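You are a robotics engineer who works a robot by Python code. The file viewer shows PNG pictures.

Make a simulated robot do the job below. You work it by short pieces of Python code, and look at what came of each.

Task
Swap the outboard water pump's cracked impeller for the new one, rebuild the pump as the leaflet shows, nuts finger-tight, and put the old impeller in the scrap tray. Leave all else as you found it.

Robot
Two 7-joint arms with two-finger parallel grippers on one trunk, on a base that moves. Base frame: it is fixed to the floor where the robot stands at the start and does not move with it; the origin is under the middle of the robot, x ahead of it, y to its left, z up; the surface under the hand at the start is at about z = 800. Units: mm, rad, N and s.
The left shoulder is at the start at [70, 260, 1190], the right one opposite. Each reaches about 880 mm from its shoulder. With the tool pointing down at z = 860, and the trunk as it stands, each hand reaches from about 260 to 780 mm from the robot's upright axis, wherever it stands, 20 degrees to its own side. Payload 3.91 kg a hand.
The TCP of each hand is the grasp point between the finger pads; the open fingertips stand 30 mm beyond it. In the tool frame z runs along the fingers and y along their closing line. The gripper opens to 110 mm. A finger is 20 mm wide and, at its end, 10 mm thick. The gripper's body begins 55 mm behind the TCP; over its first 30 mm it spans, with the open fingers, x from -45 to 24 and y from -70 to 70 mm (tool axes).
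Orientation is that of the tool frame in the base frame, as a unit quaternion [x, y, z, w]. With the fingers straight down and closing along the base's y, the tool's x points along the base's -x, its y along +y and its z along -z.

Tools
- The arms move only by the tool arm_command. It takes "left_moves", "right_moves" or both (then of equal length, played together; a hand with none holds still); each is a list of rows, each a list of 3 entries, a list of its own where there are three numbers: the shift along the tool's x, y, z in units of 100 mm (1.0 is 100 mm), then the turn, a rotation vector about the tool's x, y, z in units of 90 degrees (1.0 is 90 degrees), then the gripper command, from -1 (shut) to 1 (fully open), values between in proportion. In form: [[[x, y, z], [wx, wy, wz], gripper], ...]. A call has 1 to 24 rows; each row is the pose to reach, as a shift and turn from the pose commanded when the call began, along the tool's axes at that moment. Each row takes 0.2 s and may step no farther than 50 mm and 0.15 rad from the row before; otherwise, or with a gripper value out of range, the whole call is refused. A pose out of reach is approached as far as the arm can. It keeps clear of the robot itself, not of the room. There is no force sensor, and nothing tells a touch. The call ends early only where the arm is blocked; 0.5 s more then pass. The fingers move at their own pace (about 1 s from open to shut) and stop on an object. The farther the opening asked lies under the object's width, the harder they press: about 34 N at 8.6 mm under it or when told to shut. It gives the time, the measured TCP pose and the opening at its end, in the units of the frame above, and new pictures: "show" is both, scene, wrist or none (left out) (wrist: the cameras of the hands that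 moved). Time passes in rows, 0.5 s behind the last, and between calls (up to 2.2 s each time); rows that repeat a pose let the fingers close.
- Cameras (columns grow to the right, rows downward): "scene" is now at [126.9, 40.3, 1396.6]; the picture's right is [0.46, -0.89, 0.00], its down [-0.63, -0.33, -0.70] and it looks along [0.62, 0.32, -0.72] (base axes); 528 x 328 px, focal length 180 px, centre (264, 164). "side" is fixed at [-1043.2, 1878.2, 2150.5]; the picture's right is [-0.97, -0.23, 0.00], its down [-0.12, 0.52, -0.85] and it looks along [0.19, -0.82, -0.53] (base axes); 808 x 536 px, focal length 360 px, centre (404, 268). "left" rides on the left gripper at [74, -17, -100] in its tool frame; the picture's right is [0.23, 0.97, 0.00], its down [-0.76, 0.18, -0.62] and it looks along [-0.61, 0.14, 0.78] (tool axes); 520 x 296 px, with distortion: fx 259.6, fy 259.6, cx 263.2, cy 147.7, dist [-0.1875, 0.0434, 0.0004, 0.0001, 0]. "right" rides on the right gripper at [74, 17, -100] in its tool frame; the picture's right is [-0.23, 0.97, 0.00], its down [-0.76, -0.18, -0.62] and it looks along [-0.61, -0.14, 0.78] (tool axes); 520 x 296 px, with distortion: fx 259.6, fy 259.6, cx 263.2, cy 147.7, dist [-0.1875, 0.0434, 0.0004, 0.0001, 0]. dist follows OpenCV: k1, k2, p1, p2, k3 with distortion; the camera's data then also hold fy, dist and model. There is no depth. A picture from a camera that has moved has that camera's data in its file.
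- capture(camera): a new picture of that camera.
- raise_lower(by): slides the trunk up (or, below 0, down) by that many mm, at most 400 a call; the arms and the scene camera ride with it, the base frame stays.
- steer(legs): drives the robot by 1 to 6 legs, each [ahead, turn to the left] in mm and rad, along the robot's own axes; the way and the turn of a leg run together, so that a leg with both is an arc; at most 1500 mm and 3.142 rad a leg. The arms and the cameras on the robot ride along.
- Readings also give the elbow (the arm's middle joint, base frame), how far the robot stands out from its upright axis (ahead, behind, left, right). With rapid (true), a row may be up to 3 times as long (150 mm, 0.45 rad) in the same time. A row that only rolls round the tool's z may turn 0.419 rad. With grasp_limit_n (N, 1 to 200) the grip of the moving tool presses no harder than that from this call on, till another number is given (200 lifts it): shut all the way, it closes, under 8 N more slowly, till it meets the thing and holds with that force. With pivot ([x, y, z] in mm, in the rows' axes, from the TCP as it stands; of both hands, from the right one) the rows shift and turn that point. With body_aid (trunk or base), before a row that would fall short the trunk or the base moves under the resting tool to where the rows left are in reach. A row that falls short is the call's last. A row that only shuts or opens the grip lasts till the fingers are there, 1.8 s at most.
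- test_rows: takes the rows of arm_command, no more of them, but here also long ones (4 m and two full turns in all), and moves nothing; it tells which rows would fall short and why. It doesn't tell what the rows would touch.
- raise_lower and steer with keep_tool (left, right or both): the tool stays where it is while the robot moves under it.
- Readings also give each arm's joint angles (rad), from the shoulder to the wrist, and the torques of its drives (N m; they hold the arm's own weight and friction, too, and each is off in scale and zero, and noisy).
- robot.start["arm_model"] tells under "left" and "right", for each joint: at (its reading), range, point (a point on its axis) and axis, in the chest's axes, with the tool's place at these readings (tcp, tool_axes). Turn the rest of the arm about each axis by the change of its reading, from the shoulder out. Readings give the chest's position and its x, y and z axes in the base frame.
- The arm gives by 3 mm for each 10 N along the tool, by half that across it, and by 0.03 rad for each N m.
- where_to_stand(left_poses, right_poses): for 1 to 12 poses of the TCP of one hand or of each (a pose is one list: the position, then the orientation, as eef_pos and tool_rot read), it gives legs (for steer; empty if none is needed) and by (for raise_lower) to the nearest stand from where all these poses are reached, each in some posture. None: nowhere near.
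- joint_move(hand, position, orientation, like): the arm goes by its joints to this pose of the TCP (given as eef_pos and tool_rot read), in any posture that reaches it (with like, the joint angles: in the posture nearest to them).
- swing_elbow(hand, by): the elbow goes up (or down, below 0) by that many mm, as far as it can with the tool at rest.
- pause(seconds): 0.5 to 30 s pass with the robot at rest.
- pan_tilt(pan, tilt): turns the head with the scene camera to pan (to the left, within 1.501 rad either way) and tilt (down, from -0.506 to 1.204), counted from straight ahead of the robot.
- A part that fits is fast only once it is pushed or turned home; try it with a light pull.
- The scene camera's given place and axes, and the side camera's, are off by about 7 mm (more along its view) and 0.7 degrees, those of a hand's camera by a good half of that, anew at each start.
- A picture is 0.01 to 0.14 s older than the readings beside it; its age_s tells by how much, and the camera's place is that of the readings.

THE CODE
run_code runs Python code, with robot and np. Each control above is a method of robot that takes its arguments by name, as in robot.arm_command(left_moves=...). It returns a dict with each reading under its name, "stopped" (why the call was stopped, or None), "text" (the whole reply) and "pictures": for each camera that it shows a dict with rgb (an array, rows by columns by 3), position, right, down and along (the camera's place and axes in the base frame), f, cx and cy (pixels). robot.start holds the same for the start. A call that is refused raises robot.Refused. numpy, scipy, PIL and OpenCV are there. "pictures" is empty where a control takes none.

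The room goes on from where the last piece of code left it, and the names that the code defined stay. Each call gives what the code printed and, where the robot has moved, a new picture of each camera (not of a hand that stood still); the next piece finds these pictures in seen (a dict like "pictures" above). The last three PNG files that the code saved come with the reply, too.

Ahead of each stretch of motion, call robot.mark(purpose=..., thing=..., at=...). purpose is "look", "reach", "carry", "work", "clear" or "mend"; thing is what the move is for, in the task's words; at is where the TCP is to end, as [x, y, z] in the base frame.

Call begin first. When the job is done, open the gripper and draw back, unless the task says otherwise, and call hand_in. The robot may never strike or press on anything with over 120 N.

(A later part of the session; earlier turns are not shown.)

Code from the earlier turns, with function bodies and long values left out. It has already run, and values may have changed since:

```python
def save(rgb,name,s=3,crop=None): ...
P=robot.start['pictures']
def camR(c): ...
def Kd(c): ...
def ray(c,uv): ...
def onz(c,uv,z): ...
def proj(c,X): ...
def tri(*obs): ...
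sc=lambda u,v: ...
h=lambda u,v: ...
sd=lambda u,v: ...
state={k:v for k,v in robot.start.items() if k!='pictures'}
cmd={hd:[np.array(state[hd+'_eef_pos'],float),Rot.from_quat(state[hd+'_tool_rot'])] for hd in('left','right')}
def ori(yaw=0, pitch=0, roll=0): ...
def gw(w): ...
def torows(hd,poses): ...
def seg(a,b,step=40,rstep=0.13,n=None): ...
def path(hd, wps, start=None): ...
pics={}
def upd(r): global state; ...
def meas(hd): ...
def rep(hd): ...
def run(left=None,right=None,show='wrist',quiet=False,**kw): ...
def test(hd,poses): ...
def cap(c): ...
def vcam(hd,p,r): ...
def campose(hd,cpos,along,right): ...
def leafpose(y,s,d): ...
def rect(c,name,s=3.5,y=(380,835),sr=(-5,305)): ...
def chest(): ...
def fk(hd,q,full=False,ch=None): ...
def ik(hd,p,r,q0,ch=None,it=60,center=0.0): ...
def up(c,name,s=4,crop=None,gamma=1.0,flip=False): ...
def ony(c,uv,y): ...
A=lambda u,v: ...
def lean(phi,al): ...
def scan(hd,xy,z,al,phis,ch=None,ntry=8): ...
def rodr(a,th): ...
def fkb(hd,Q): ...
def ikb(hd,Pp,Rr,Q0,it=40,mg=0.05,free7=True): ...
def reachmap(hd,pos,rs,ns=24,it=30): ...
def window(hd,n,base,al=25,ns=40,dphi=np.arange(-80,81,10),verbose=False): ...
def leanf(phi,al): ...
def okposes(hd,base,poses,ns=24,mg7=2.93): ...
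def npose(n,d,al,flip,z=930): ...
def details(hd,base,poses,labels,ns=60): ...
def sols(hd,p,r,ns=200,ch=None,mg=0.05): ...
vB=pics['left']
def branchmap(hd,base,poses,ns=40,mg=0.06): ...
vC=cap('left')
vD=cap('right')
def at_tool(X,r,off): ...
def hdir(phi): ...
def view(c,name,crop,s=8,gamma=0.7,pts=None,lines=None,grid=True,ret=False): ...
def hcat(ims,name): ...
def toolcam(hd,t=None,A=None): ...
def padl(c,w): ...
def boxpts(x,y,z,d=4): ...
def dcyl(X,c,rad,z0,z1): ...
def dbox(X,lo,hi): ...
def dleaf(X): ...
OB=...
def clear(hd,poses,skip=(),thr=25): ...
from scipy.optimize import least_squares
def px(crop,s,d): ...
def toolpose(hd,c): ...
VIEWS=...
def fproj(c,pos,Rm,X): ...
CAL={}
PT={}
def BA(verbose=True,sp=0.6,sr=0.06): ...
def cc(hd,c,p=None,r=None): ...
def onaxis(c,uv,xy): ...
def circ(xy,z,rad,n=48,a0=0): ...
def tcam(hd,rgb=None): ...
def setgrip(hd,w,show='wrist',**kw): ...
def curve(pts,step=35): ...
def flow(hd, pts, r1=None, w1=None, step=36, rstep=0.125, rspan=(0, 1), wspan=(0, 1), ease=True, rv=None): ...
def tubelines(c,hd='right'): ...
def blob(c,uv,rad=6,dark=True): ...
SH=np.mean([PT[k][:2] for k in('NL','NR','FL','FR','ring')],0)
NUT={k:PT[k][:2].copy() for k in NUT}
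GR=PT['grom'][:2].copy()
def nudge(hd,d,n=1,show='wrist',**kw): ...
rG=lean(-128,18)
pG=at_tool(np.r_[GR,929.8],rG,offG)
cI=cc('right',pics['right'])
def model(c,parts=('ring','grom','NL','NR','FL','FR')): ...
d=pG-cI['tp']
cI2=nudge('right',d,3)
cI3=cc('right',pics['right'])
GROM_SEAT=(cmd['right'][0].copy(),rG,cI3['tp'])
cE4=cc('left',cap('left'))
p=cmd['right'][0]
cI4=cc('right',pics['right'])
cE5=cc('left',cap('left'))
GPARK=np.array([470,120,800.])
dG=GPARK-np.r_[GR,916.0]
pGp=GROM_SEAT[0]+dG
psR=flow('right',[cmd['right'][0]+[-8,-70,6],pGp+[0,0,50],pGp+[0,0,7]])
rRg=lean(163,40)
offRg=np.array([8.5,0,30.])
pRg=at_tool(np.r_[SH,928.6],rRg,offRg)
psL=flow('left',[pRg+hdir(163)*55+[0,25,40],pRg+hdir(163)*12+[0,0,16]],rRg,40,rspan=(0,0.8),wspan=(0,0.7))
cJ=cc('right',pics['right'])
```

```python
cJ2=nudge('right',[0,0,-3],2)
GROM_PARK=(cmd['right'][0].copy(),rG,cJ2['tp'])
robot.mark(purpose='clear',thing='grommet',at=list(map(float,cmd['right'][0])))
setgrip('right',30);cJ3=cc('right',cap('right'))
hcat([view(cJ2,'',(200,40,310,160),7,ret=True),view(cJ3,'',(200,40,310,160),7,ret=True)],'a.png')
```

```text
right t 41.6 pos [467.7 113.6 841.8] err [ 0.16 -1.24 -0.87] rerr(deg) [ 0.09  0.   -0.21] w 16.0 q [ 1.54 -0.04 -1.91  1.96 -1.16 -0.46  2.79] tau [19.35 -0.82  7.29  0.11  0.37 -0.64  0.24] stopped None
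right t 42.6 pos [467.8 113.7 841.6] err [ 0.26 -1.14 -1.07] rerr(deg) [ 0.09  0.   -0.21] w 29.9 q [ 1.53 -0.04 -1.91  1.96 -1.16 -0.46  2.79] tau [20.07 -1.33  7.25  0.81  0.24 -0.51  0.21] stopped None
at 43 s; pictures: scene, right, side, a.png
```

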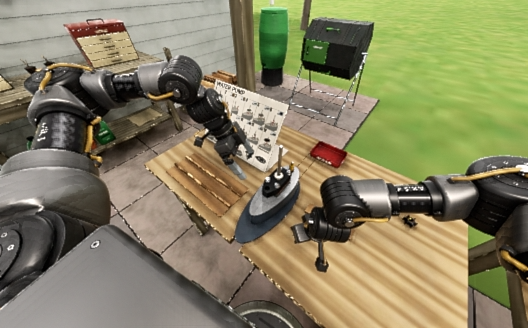

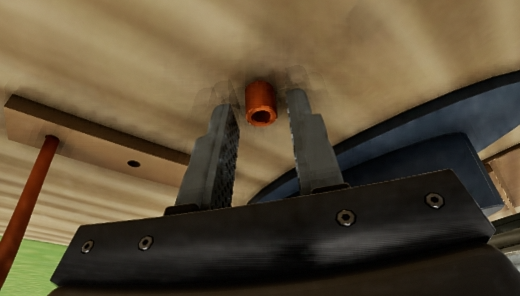

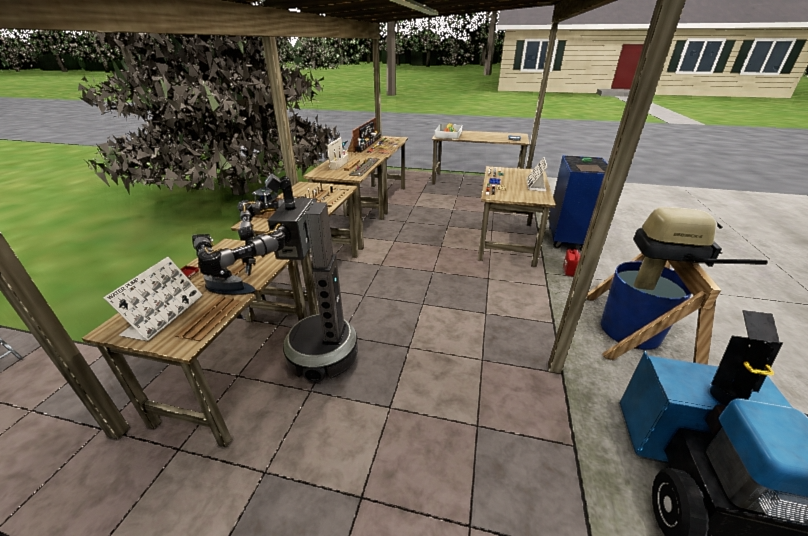

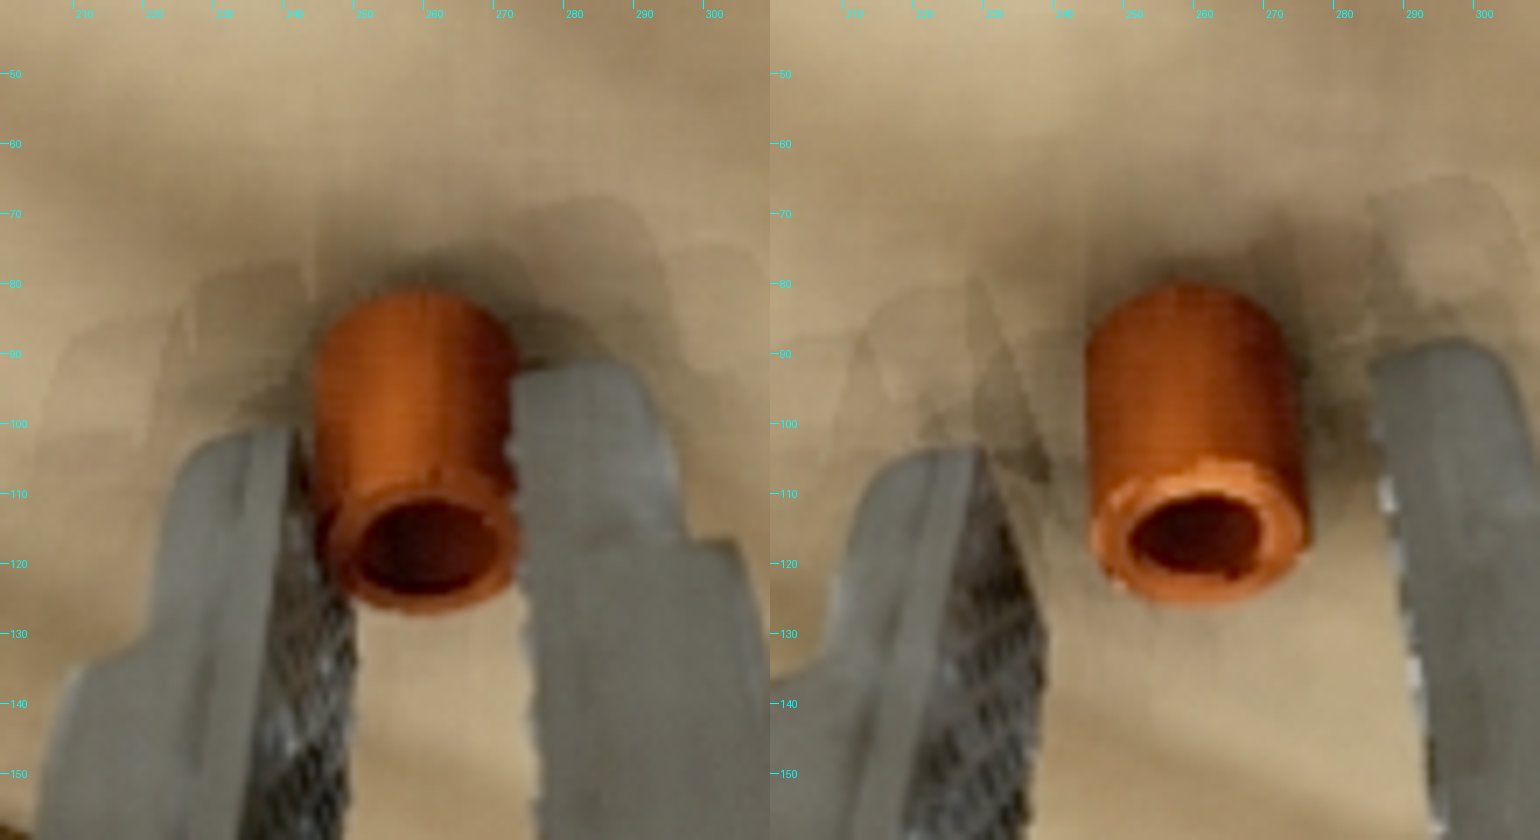

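```python
OB['gromP']=lambda X:dcyl(X,GPARK,9,799,821)
pO=np.array([535,70,1005.]);rO=lean(-97,36)
psR=flow('right',[cmd['right'][0]+[-3,-4,60],pO+[-40,10,-10],pO],rO,110,rspan=(0.25,1),wspan=(0.3,1))
rRg=lean(163,42);pRg=at_tool(np.r_[SH,928.6],rRg,offRg)
psL=flow('left',[pRg+hdir(163)*55+[0,25,40],pRg+hdir(163)*12+[0,0,16]],rRg,40,rspan=(0,0.8),wspan=(0,0.7))
print(len(psR),len(psL));print(clear('right',psR,thr=25),clear('left',psL+[(pRg,rRg,gw(40))],thr=15))
def test2(l,r):
    n=max(len(l),len(r));l=l+[l[-1]]*(n-len(l));r=r+[r[-1]]*(n-len(r))
    return robot.test_rows(left_moves=torows('left',l),right_moves=torows('right',r))['text']
t=test2(psL+[(pRg,rRg,0),(pRg+[0,0,70],rRg,0),(pRg+[0,0,148],rRg,0),(at_tool([585,450,803],rRg,offRg),rRg,0)],psR);print(t)
if 'short' not in t:
    robot.mark(purpose='reach',thing='white ring on the shaft',at=list(map(float,pRg)))
    run(left=psL,right=psR);cK=cc('left',pics['left']);cO=cc('right',pics['right'])
    view(cK,'a.png',(180,40,350,190),8,lines=model(cK,('ring','NL','NR','FL','FR'))+padl(tcam('left'),state['left_grip_width']))
```

```text
8 8
{('fing', 'gromP'): (9.3, 0)} {('fing', 'shaft'): (12.2, 6), ('fing', 'NR'): (9.6, 8), ('fing', 'ring'): (6.3, 8), ('fing', 'hous'): (1.6, 8), ('fing', 'FL'): (9.3, 8), ('body', 'shaft'): (11.1, 8)}
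every row is in reach
left t 44.7 pos [520.9 288.3 972.4] err [-0.35  1.13 -0.18] rerr(deg) [-0.23 -0.04 -0.08] w 40.1 q [ 1.63  0.83 -1.68  2.41 -1.1  -0.66  2.53] tau [15.13 -1.81  7.43 -0.71  1.06 -0.31 -0.09] stopped None
right t 44.7 pos [ 536.7   68.7 1007.8] err [ 1.7 -1.3  2.8] rerr(deg) [ 0.15 -0.01  0.18] w 109.9 q [ 1.7   0.47 -1.62  2.13 -0.94 -0.14  1.94] tau [19.97 -1.19  8.37 -0.05  1.24 -0.57  0.29] stopped None
at 45 s; pictures: scene, right, left, side, a.png
```

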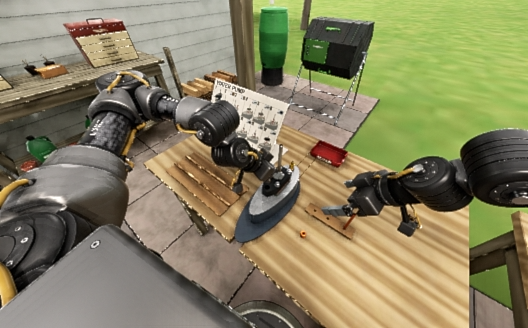

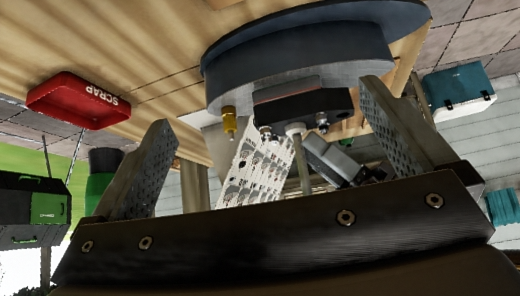

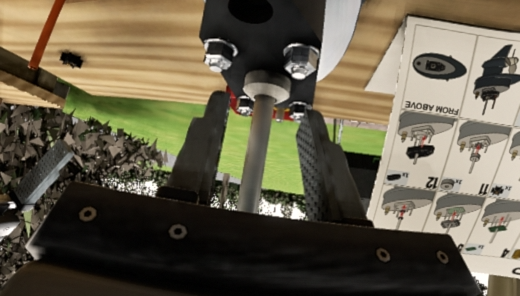

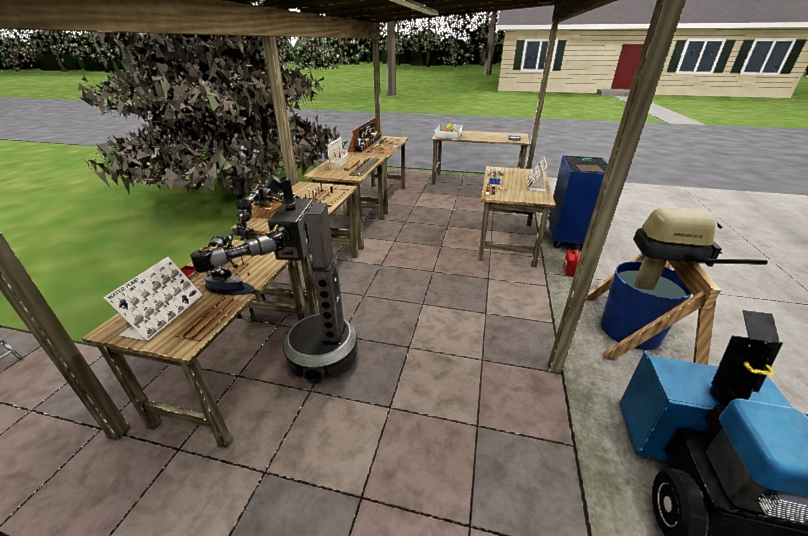

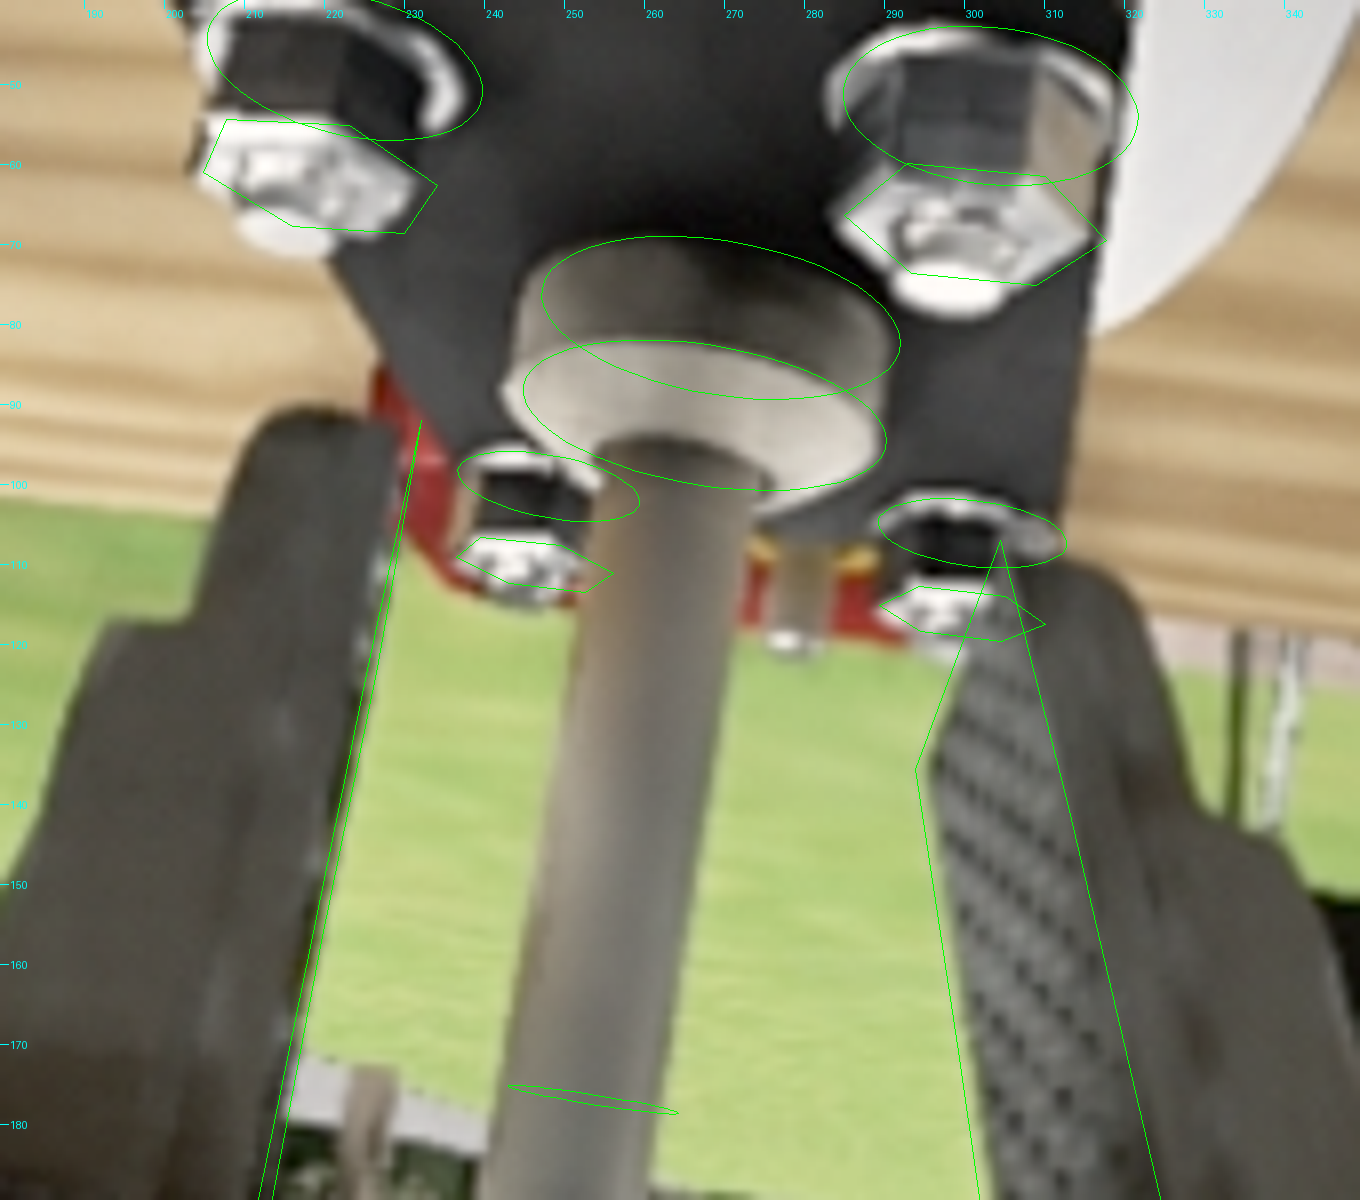

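```python
VIEWS.append(('right',cI['raw'],px((160,40),8,dict(NR=(347,536),NL=(757,713),grom=(781,432),ntr=(768,133),nbl=(973,55),ntl=(1018,283)))))
VIEWS.append(('left',cK['raw'],px((180,40),8,dict(NR=(300,183),NL=(961,226),FR=(520,563),FL=(943,608),ring=(692,412),_ring=(563,1190),rod=(796,640)))))
BA(sp=0.7)
SH=np.mean([PT[k][:2] for k in('NL','NR','FL','FR','ring')],0);NUT={k:PT[k][:2].copy() for k in NUT};GR=PT['grom'][:2].copy();H3=PT['h3'].copy()
def locate(c,obs,sp=0.9,sig=0.5):
    # obs: list of (world point, pixel); returns the camera with the tool's place refined
    hd=c['hd'];p0,r=toolpose(hd,c['raw']);Rm=(r*CAL[hd][1]).as_matrix();X=np.array([o[0] for o in obs],float);U=np.array([o[1] for o in obs],float)
    f=lambda d:np.r_[((fproj(c,p0+d+r.apply(CAL[hd][0]),Rm,X)-U)/sig).ravel(),d/sp]
    s=least_squares(f,np.zeros(3));print('locate',s.x,'res',(s.fun[:-3]*sig).round(1))
    return cc(hd,c['raw'],p0+s.x,r)
def loc(c,crop,s,**kw): return locate(c,[(PT[k],v) for k,v in px(crop,s,kw).items()])
cK=locate(cK,[(PT[k],v) for k,v in VIEWS[-1][2].items() if k[0]!='_'])
pRg=at_tool(np.r_[SH,928.6],cK['tr'],offRg);print(pRg-cK['tp'])
```

```text
fing left [ 0.06 -0.14  0.38  0.17  0.4   0.32 -0.65 -0.11 -0.37 -0.4 ]
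fing right [-0.17  0.12  0.12  0.11 -0.04  0.32  0.01 -0.36]
0 right [-0.53 -0.31 -1.08 -0.02  0.01 -0.  ] {'_ring': [0.6]}
1 left [ 0.19  0.07  0.04 -0.   -0.   -0.  ] {}
2 left [ 0.56 -0.15 -0.12 -0.01  0.01  0.01] {}
3 left [-0.48  0.07  0.6   0.01 -0.01  0.01] {'NR': [0.8, 0.4], 'FL': [-0.1, 0.9], 'ring': [-0.0, -0.6], 'nbl': [-0.1, -0.9], '_grom': [-0.8]}
4 left [ 0.1  -0.22  0.27 -0.02  0.02 -0.  ] {'rod': [0.1, -0.8]}
5 right [ 0.2   0.07  0.82  0.02 -0.01 -0.02] {}
6 right [-0.1   0.32 -0.1   0.01  0.01  0.01] {}
7 right [-0.05  0.26  0.23  0.01  0.   -0.  ] {}
8 right [-0.4  -0.33 -0.78 -0.   -0.01  0.  ] {}
9 right [ 0.6  -0.21 -0.2  -0.   -0.01 -0.  ] {}
10 left [-0.08  0.45  0.16  0.01 -0.03  0.  ] {'NR': [0.2, -0.6]}
cal {'left': array([ 0.08, -0.69,  5.64, -0.19, -0.19,  0.05]), 'right': array([-1.26,  0.46,  1.7 ,  0.19,  0.23,  0.19])} fing [-0.62 -0.36  0.56] sd [0.53 0.37 0.88 0.13 0.12 0.08 0.52 0.48 0.91 0.15 0.15 0.09 0.73 0.11 0.32]
FL [582.03 298.39 935.11] [0.5  0.49 0.63]
FR [581.34 259.09 935.33] [0.52 0.52 0.64]
NL [510.09 299.2  935.25] [0.37 0.38 0.59]
NR [510.19 259.53 935.37] [0.38 0.42 0.6 ]
grom [482.31 279.42 936.18] [0.37 0.4  0.61]
h1 [576.07 129.43 811.27] [0.71 0.76 1.05]
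h2 [575.97  79.53 811.41] [0.7  0.77 1.04]
h3 [575.75  19.71 811.42] [0.68 0.75 1.05]
imp [ 748.27 -150.47  808.63] [4.6  9.87 3.91]
lbr [617.28 393.29 805.94] [1.46 1.   2.36]
nbl [467.62 291.25 896.28] [0.44 0.45 0.68]
nbr [467.43 267.6  896.02] [0.5  0.59 0.74]
ntl [467.56 291.21 925.93] [0.44 0.46 0.66]
ntr [467.56 267.68 926.04] [0.43 0.45 0.65]
ring [545.77 278.97 933.95] [0.39 0.42 0.62]
rod [637.41 278.91 923.45] [0.75 0.54 0.73]
tubetop [ 482.3   278.67 1025.53] [0.49 0.58 0.77]
locate [-0.16  0.49  0.21] res [ 0.2 -0.6 -0.2 -0.1  0.3 -0.1  0.4  0.2 -0.3  0.5 -0.3  0.4]
[ 12.67  -4.66 -16.37]
at 45 s; pictures: none, as the robot has not moved
```

```python
d=pRg-cK['tp']
cK2=nudge('left',d,3)
setgrip('left',0);cK3=cc('left',cap('left'));cO2=cc('right',cap('right'))
RING_SEAT=(cmd['left'][0].copy(),rRg,cK3['tp']);print(cK2['tp']-pRg,cK3['tp']-pRg)
hcat([view(cK2,'',(200,50,330,160),6,lines=model(cK2,('ring','NL','NR')),ret=True),view(cK3,'',(200,50,330,160),6,ret=True)],'a.png')
view(cO2,'b.png',(245,85,395,215),9)
```

```text
left t 45.7 pos [534.  282.  955.8] err [ 0.08 -0.5  -0.41] rerr(deg) [-0.23 -0.04 -0.08] w 40.2 q [ 1.57  0.81 -1.68  2.35 -1.05 -0.69  2.45] tau [14.52 -0.49  6.8   0.22  0.93  0.21 -0.05] stopped None
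left t 46.6 pos [533.9 282.3 955.7] err [-0.02 -0.2  -0.51] rerr(deg) [-0.05 -0.33 -0.01] w 26.3 q [ 1.56  0.81 -1.68  2.35 -1.05 -0.7   2.45] tau [14.26 -1.67  6.74 -0.12  1.09  0.32 -0.07] stopped None
[ 0.66 -1.43 -0.56] [ 0.43 -0.5  -0.36]
at 47 s; pictures: scene, left, side, a.png, b.png
```

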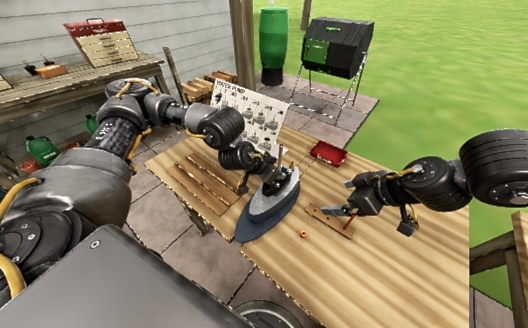

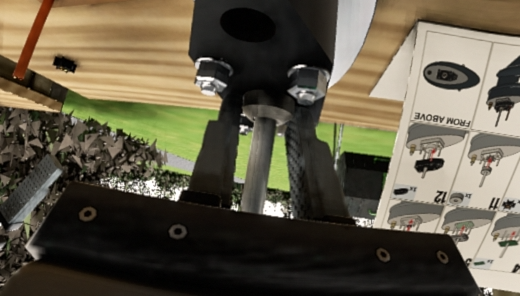

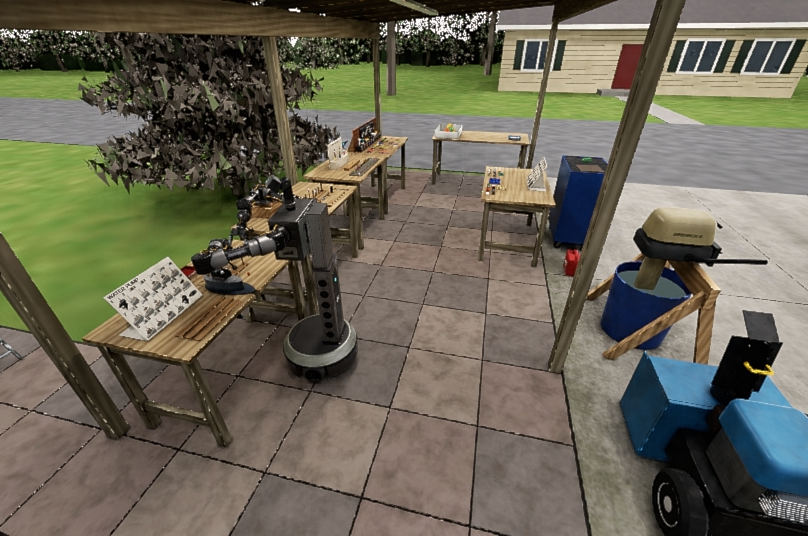

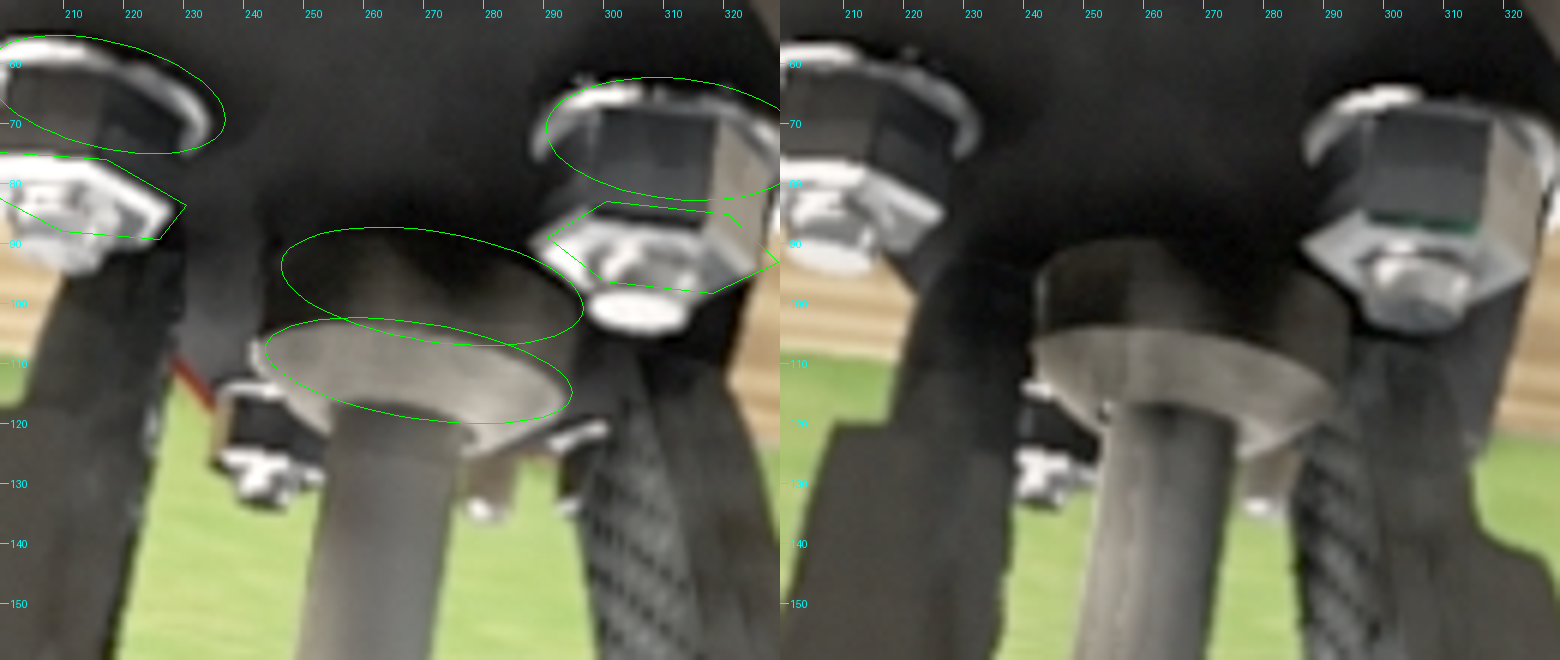

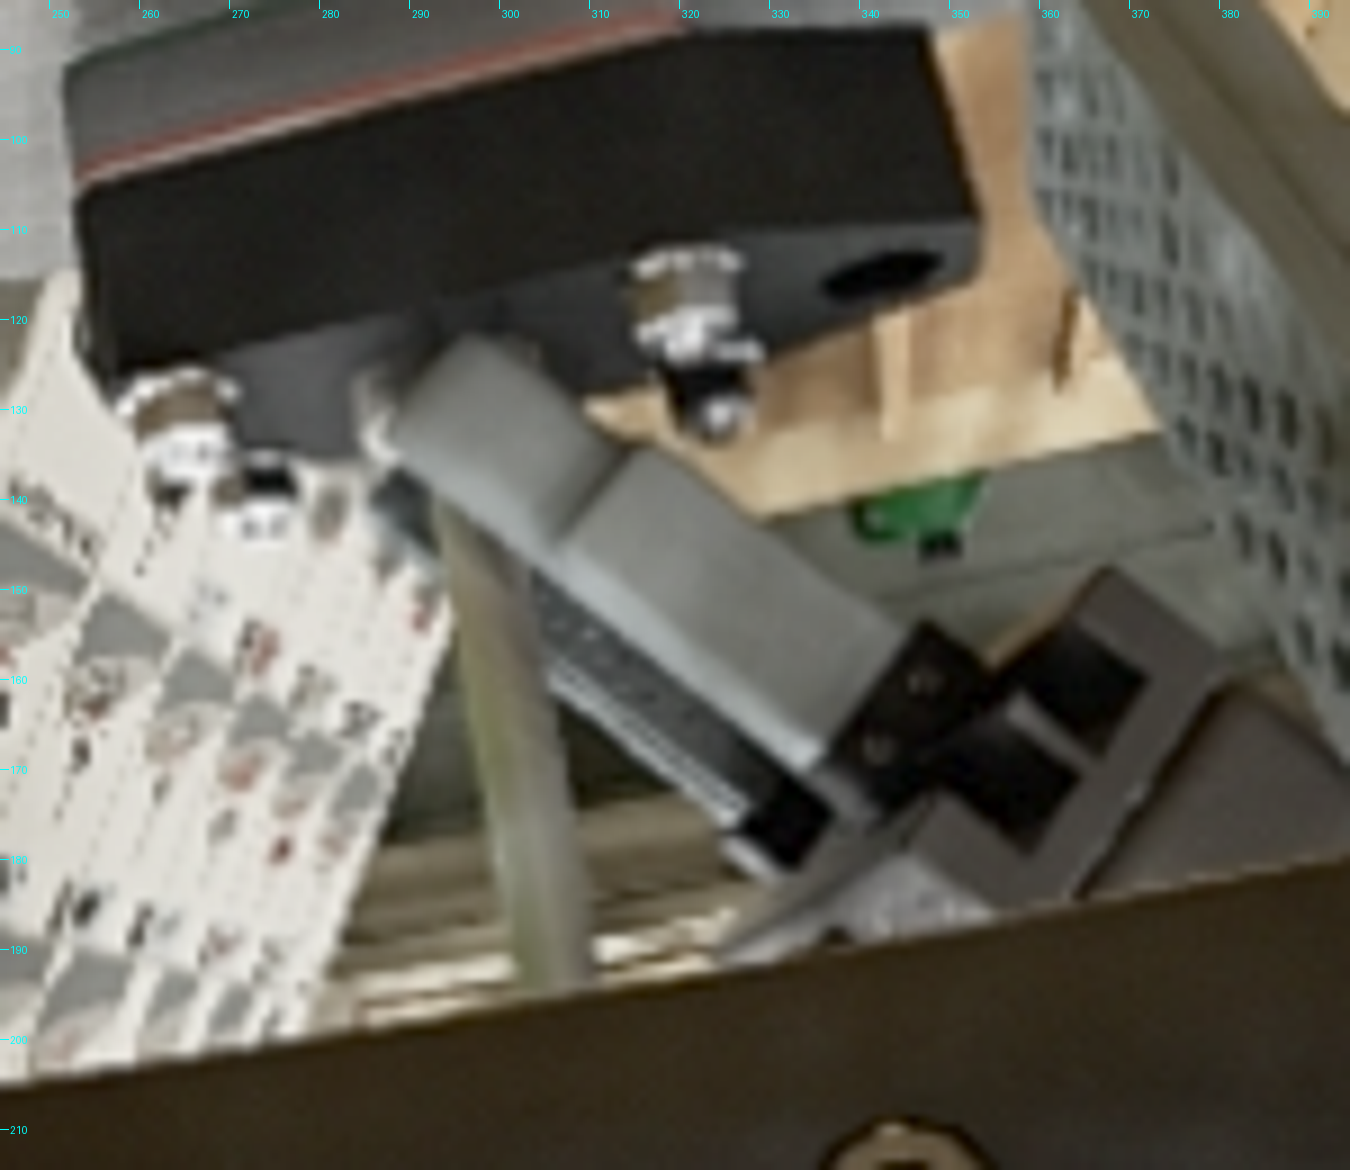

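```python
p=cmd['left'][0].copy()
robot.mark(purpose='work',thing='white ring on the shaft',at=list(map(float,p+[0,0,150])))
run(left=path('left',[dict(p=p+[0,0,9],n=3),dict(p=p+[0,0,45],n=4)]));cK4=cc('left',pics['left'])
hcat([view(cK3,'',(200,50,330,200),6,ret=True),view(cK4,'',(200,50,330,200),6,ret=True)],'a.png')
```

```text
left t 48.5 pos [ 533.8  283.8 1001.1] err [-0.12  1.3  -0.11] rerr(deg) [ 0.    0.03 -0.01] w 26.3 q [ 1.7   0.8  -1.65  2.39 -1.16 -0.58  2.59] tau [16.54 -2.2   7.72 -1.48  0.99 -0.18 -0.11] stopped None
at 49 s; pictures: scene, left, side, a.png
```

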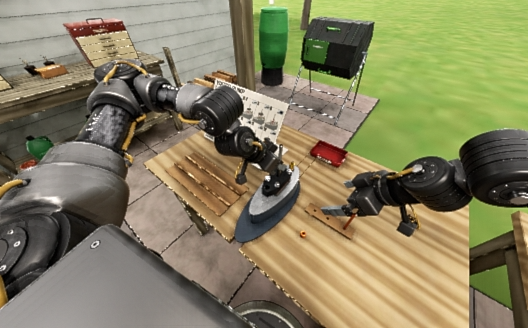

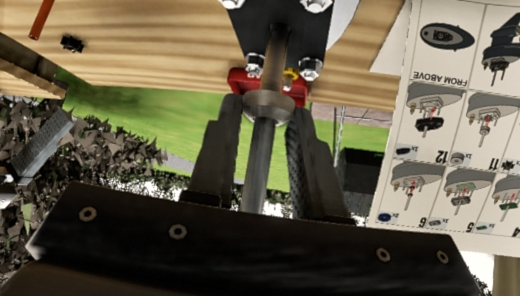

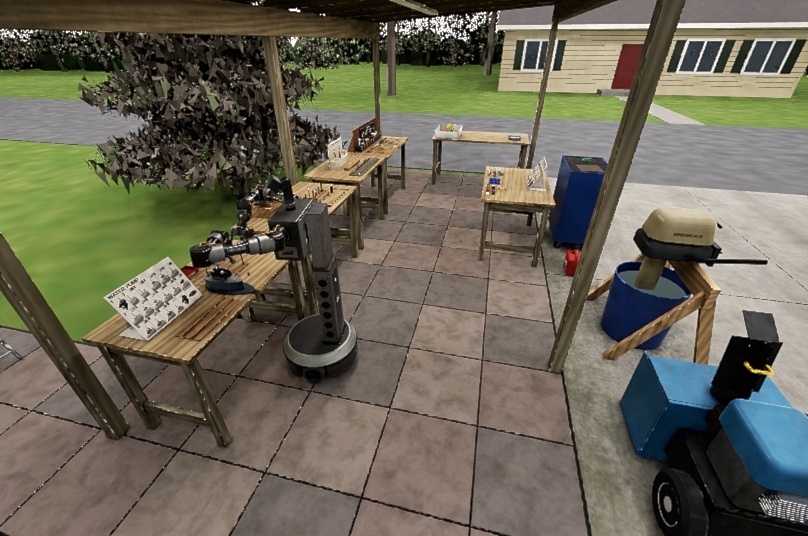

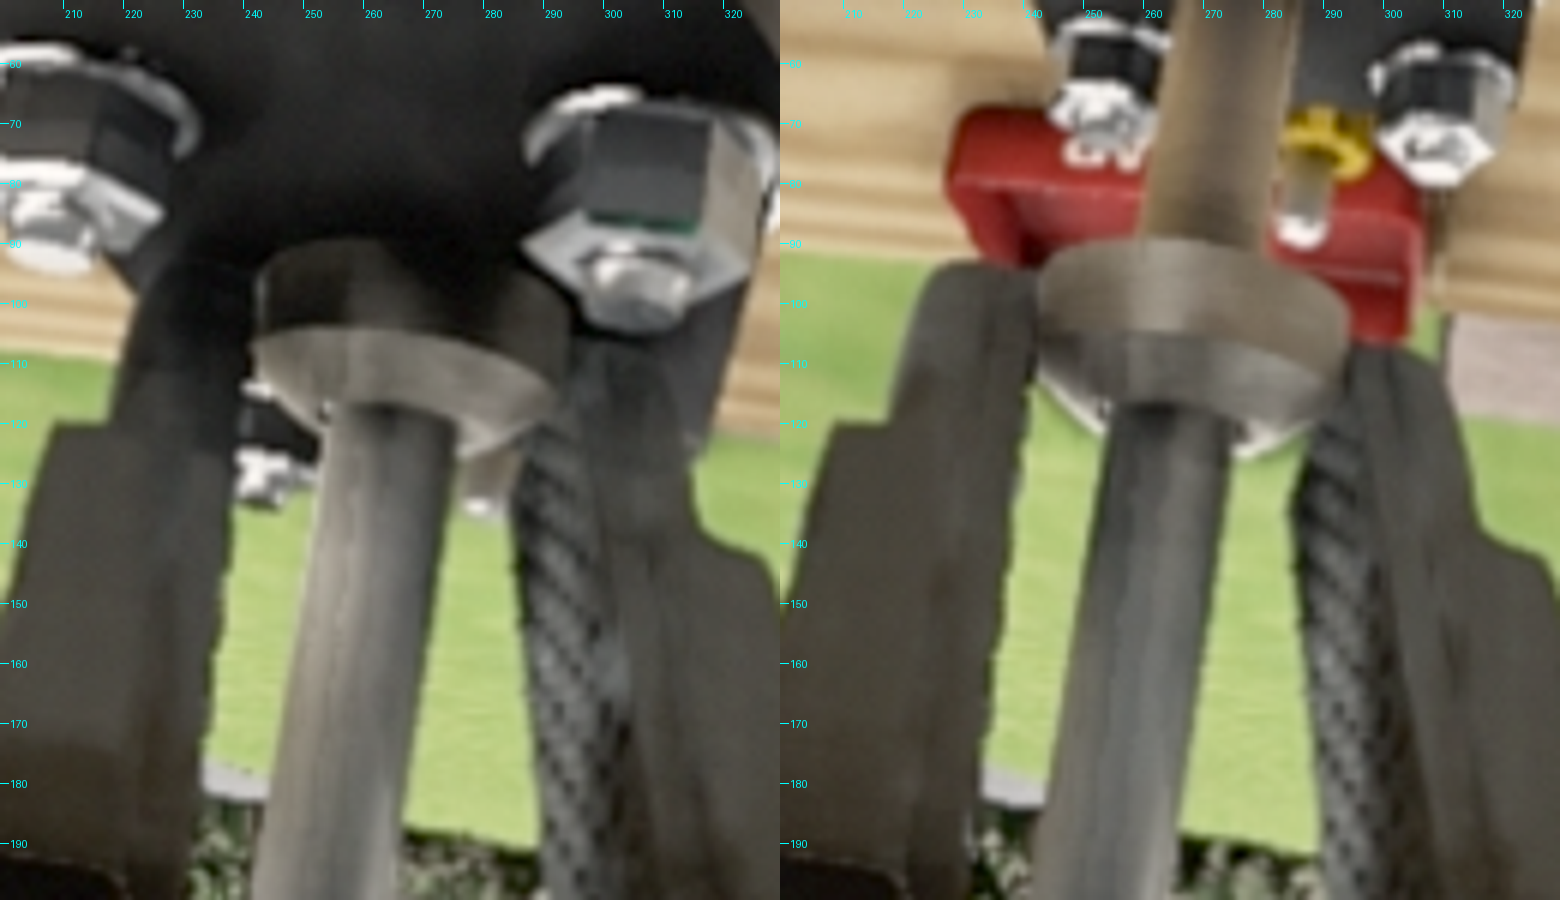

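```python
run(left=path('left',[dict(p=p+[0,0,146],n=7)]));cK5=cc('left',pics['left']);cO3=cc('right',cap('right'))
RING_TOP=(cmd['left'][0].copy(),cK5)
hcat([view(cK5,'',(215,30,325,150),8,lines=[proj(cK5,circ(SH,1062,6))],ret=True),view(cO3,'',(270,150,380,220),6,ret=True)],'a.png')
```

```text
left t 50.5 pos [ 532.   284.1 1103.3] err [-1.92  1.6   1.09] rerr(deg) [-0.1  -0.06  0.21] w 26.3 q [ 1.98  0.79 -1.6   2.39 -1.24 -0.28  2.72] tau [14.79 -3.44  7.49 -2.64  0.75 -0.24 -0.1 ] stopped None
at 50 s; pictures: scene, left, side, a.png
```

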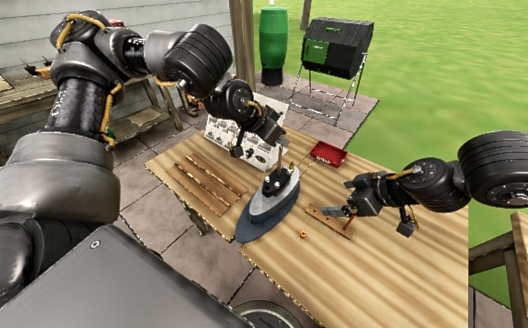

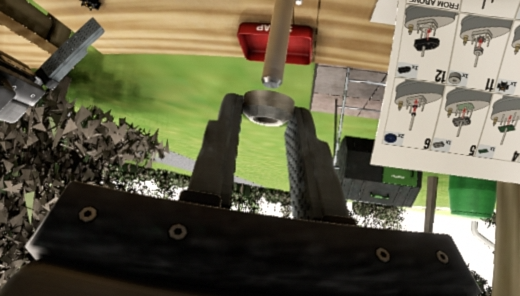

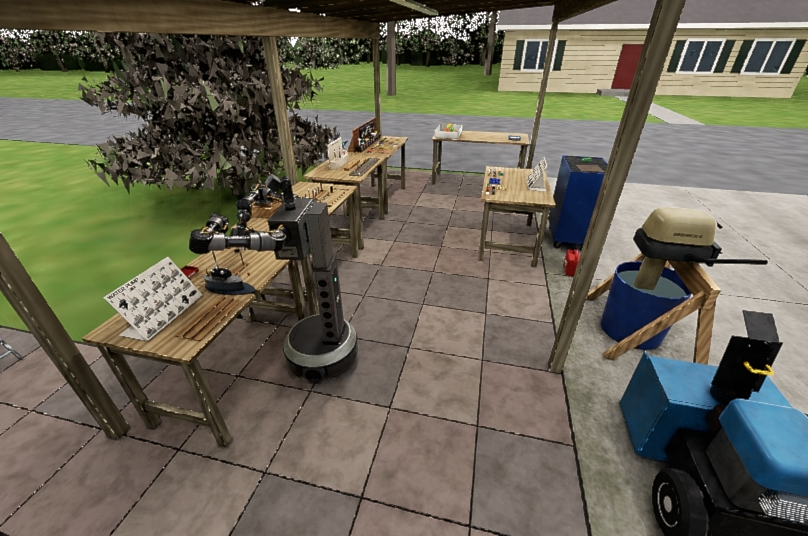

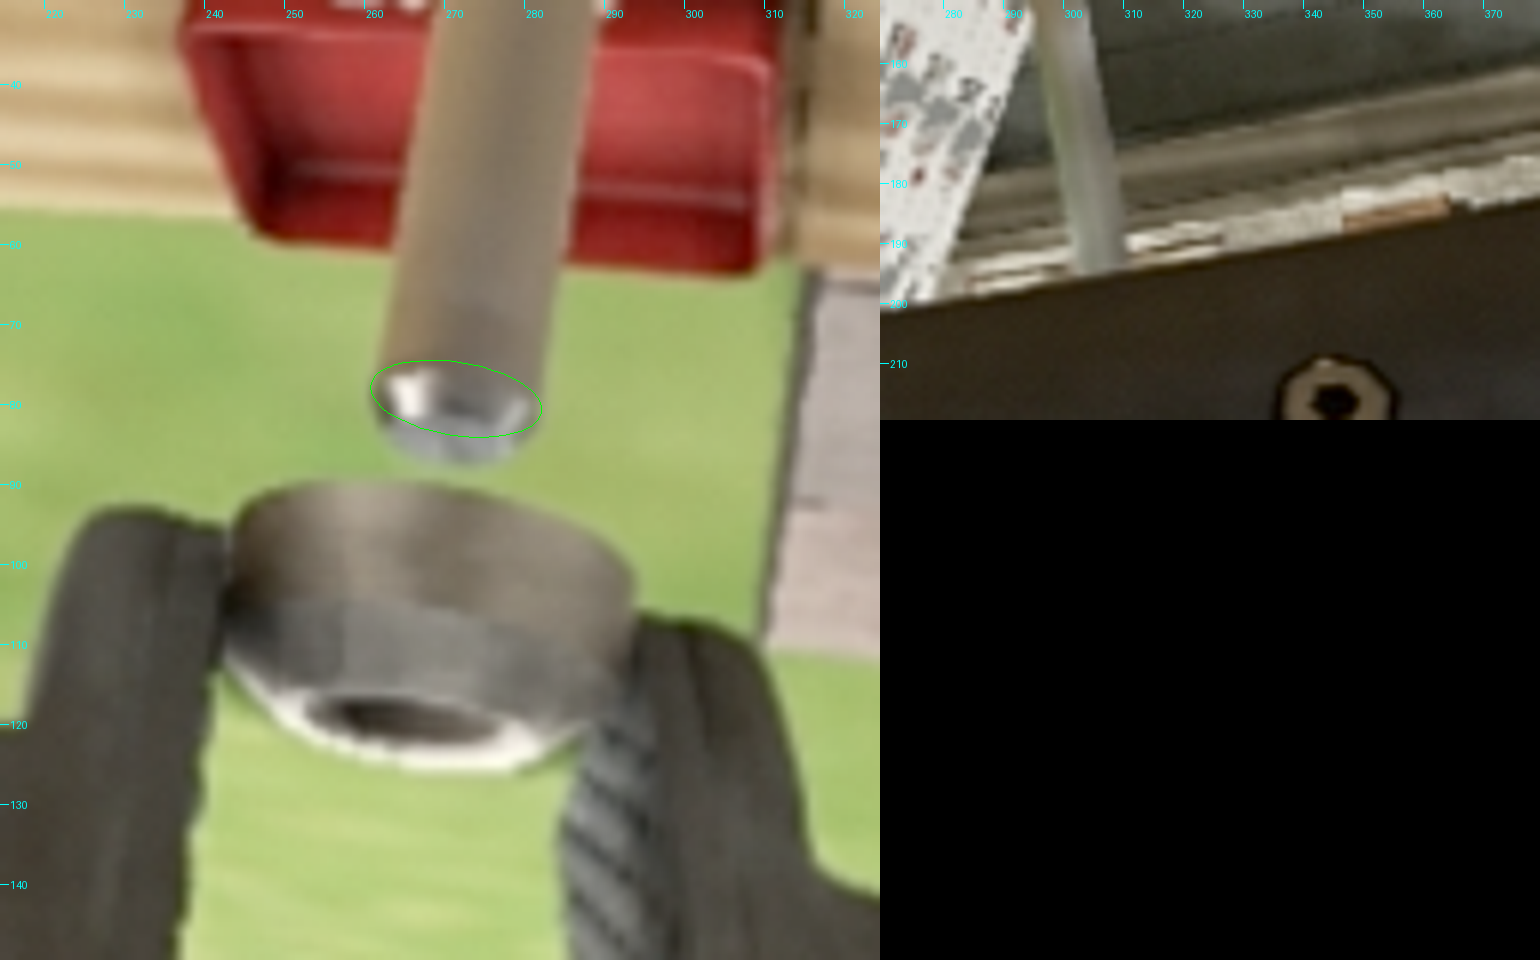

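```python
cB=cc('left',vB);cC=cc('left',vC);cL0=cc('left',P['left']);cD=cc('right',vD)
hcat([view(cC,'',(160,0,290,90),6,1,ret=True),view(cD,'',(430,0,520,100),6,1,ret=True)],'a.png')
Sx=cap('scene')
def boxl(p,r,x,y,z):
    V=np.array([[a,b,c] for a in x for b in y for c in z],float);V=r.apply(V)+p
    return [V[[i,j]] for i in range(8) for j in range(i) if bin(i^j).count('1')==1]
ls=[]
for hd,cy in(('left',-19),('right',19)):
    p_,r_=meas(hd);ls+=boxl(p_,r_,(62,108),(cy-24,cy+24),(-138,-88))+boxl(p_,r_,(-45,24),(-70,70),(-85,-55))
view(Sx,'b.png',(200,70,440,250),6,0.7,lines=[proj(Sx,l) for l in ls])
view(Sx,'c.png',(200,70,440,250),6,0.7)
```

```text
at 50 s; pictures: a.png, b.png, c.png
```

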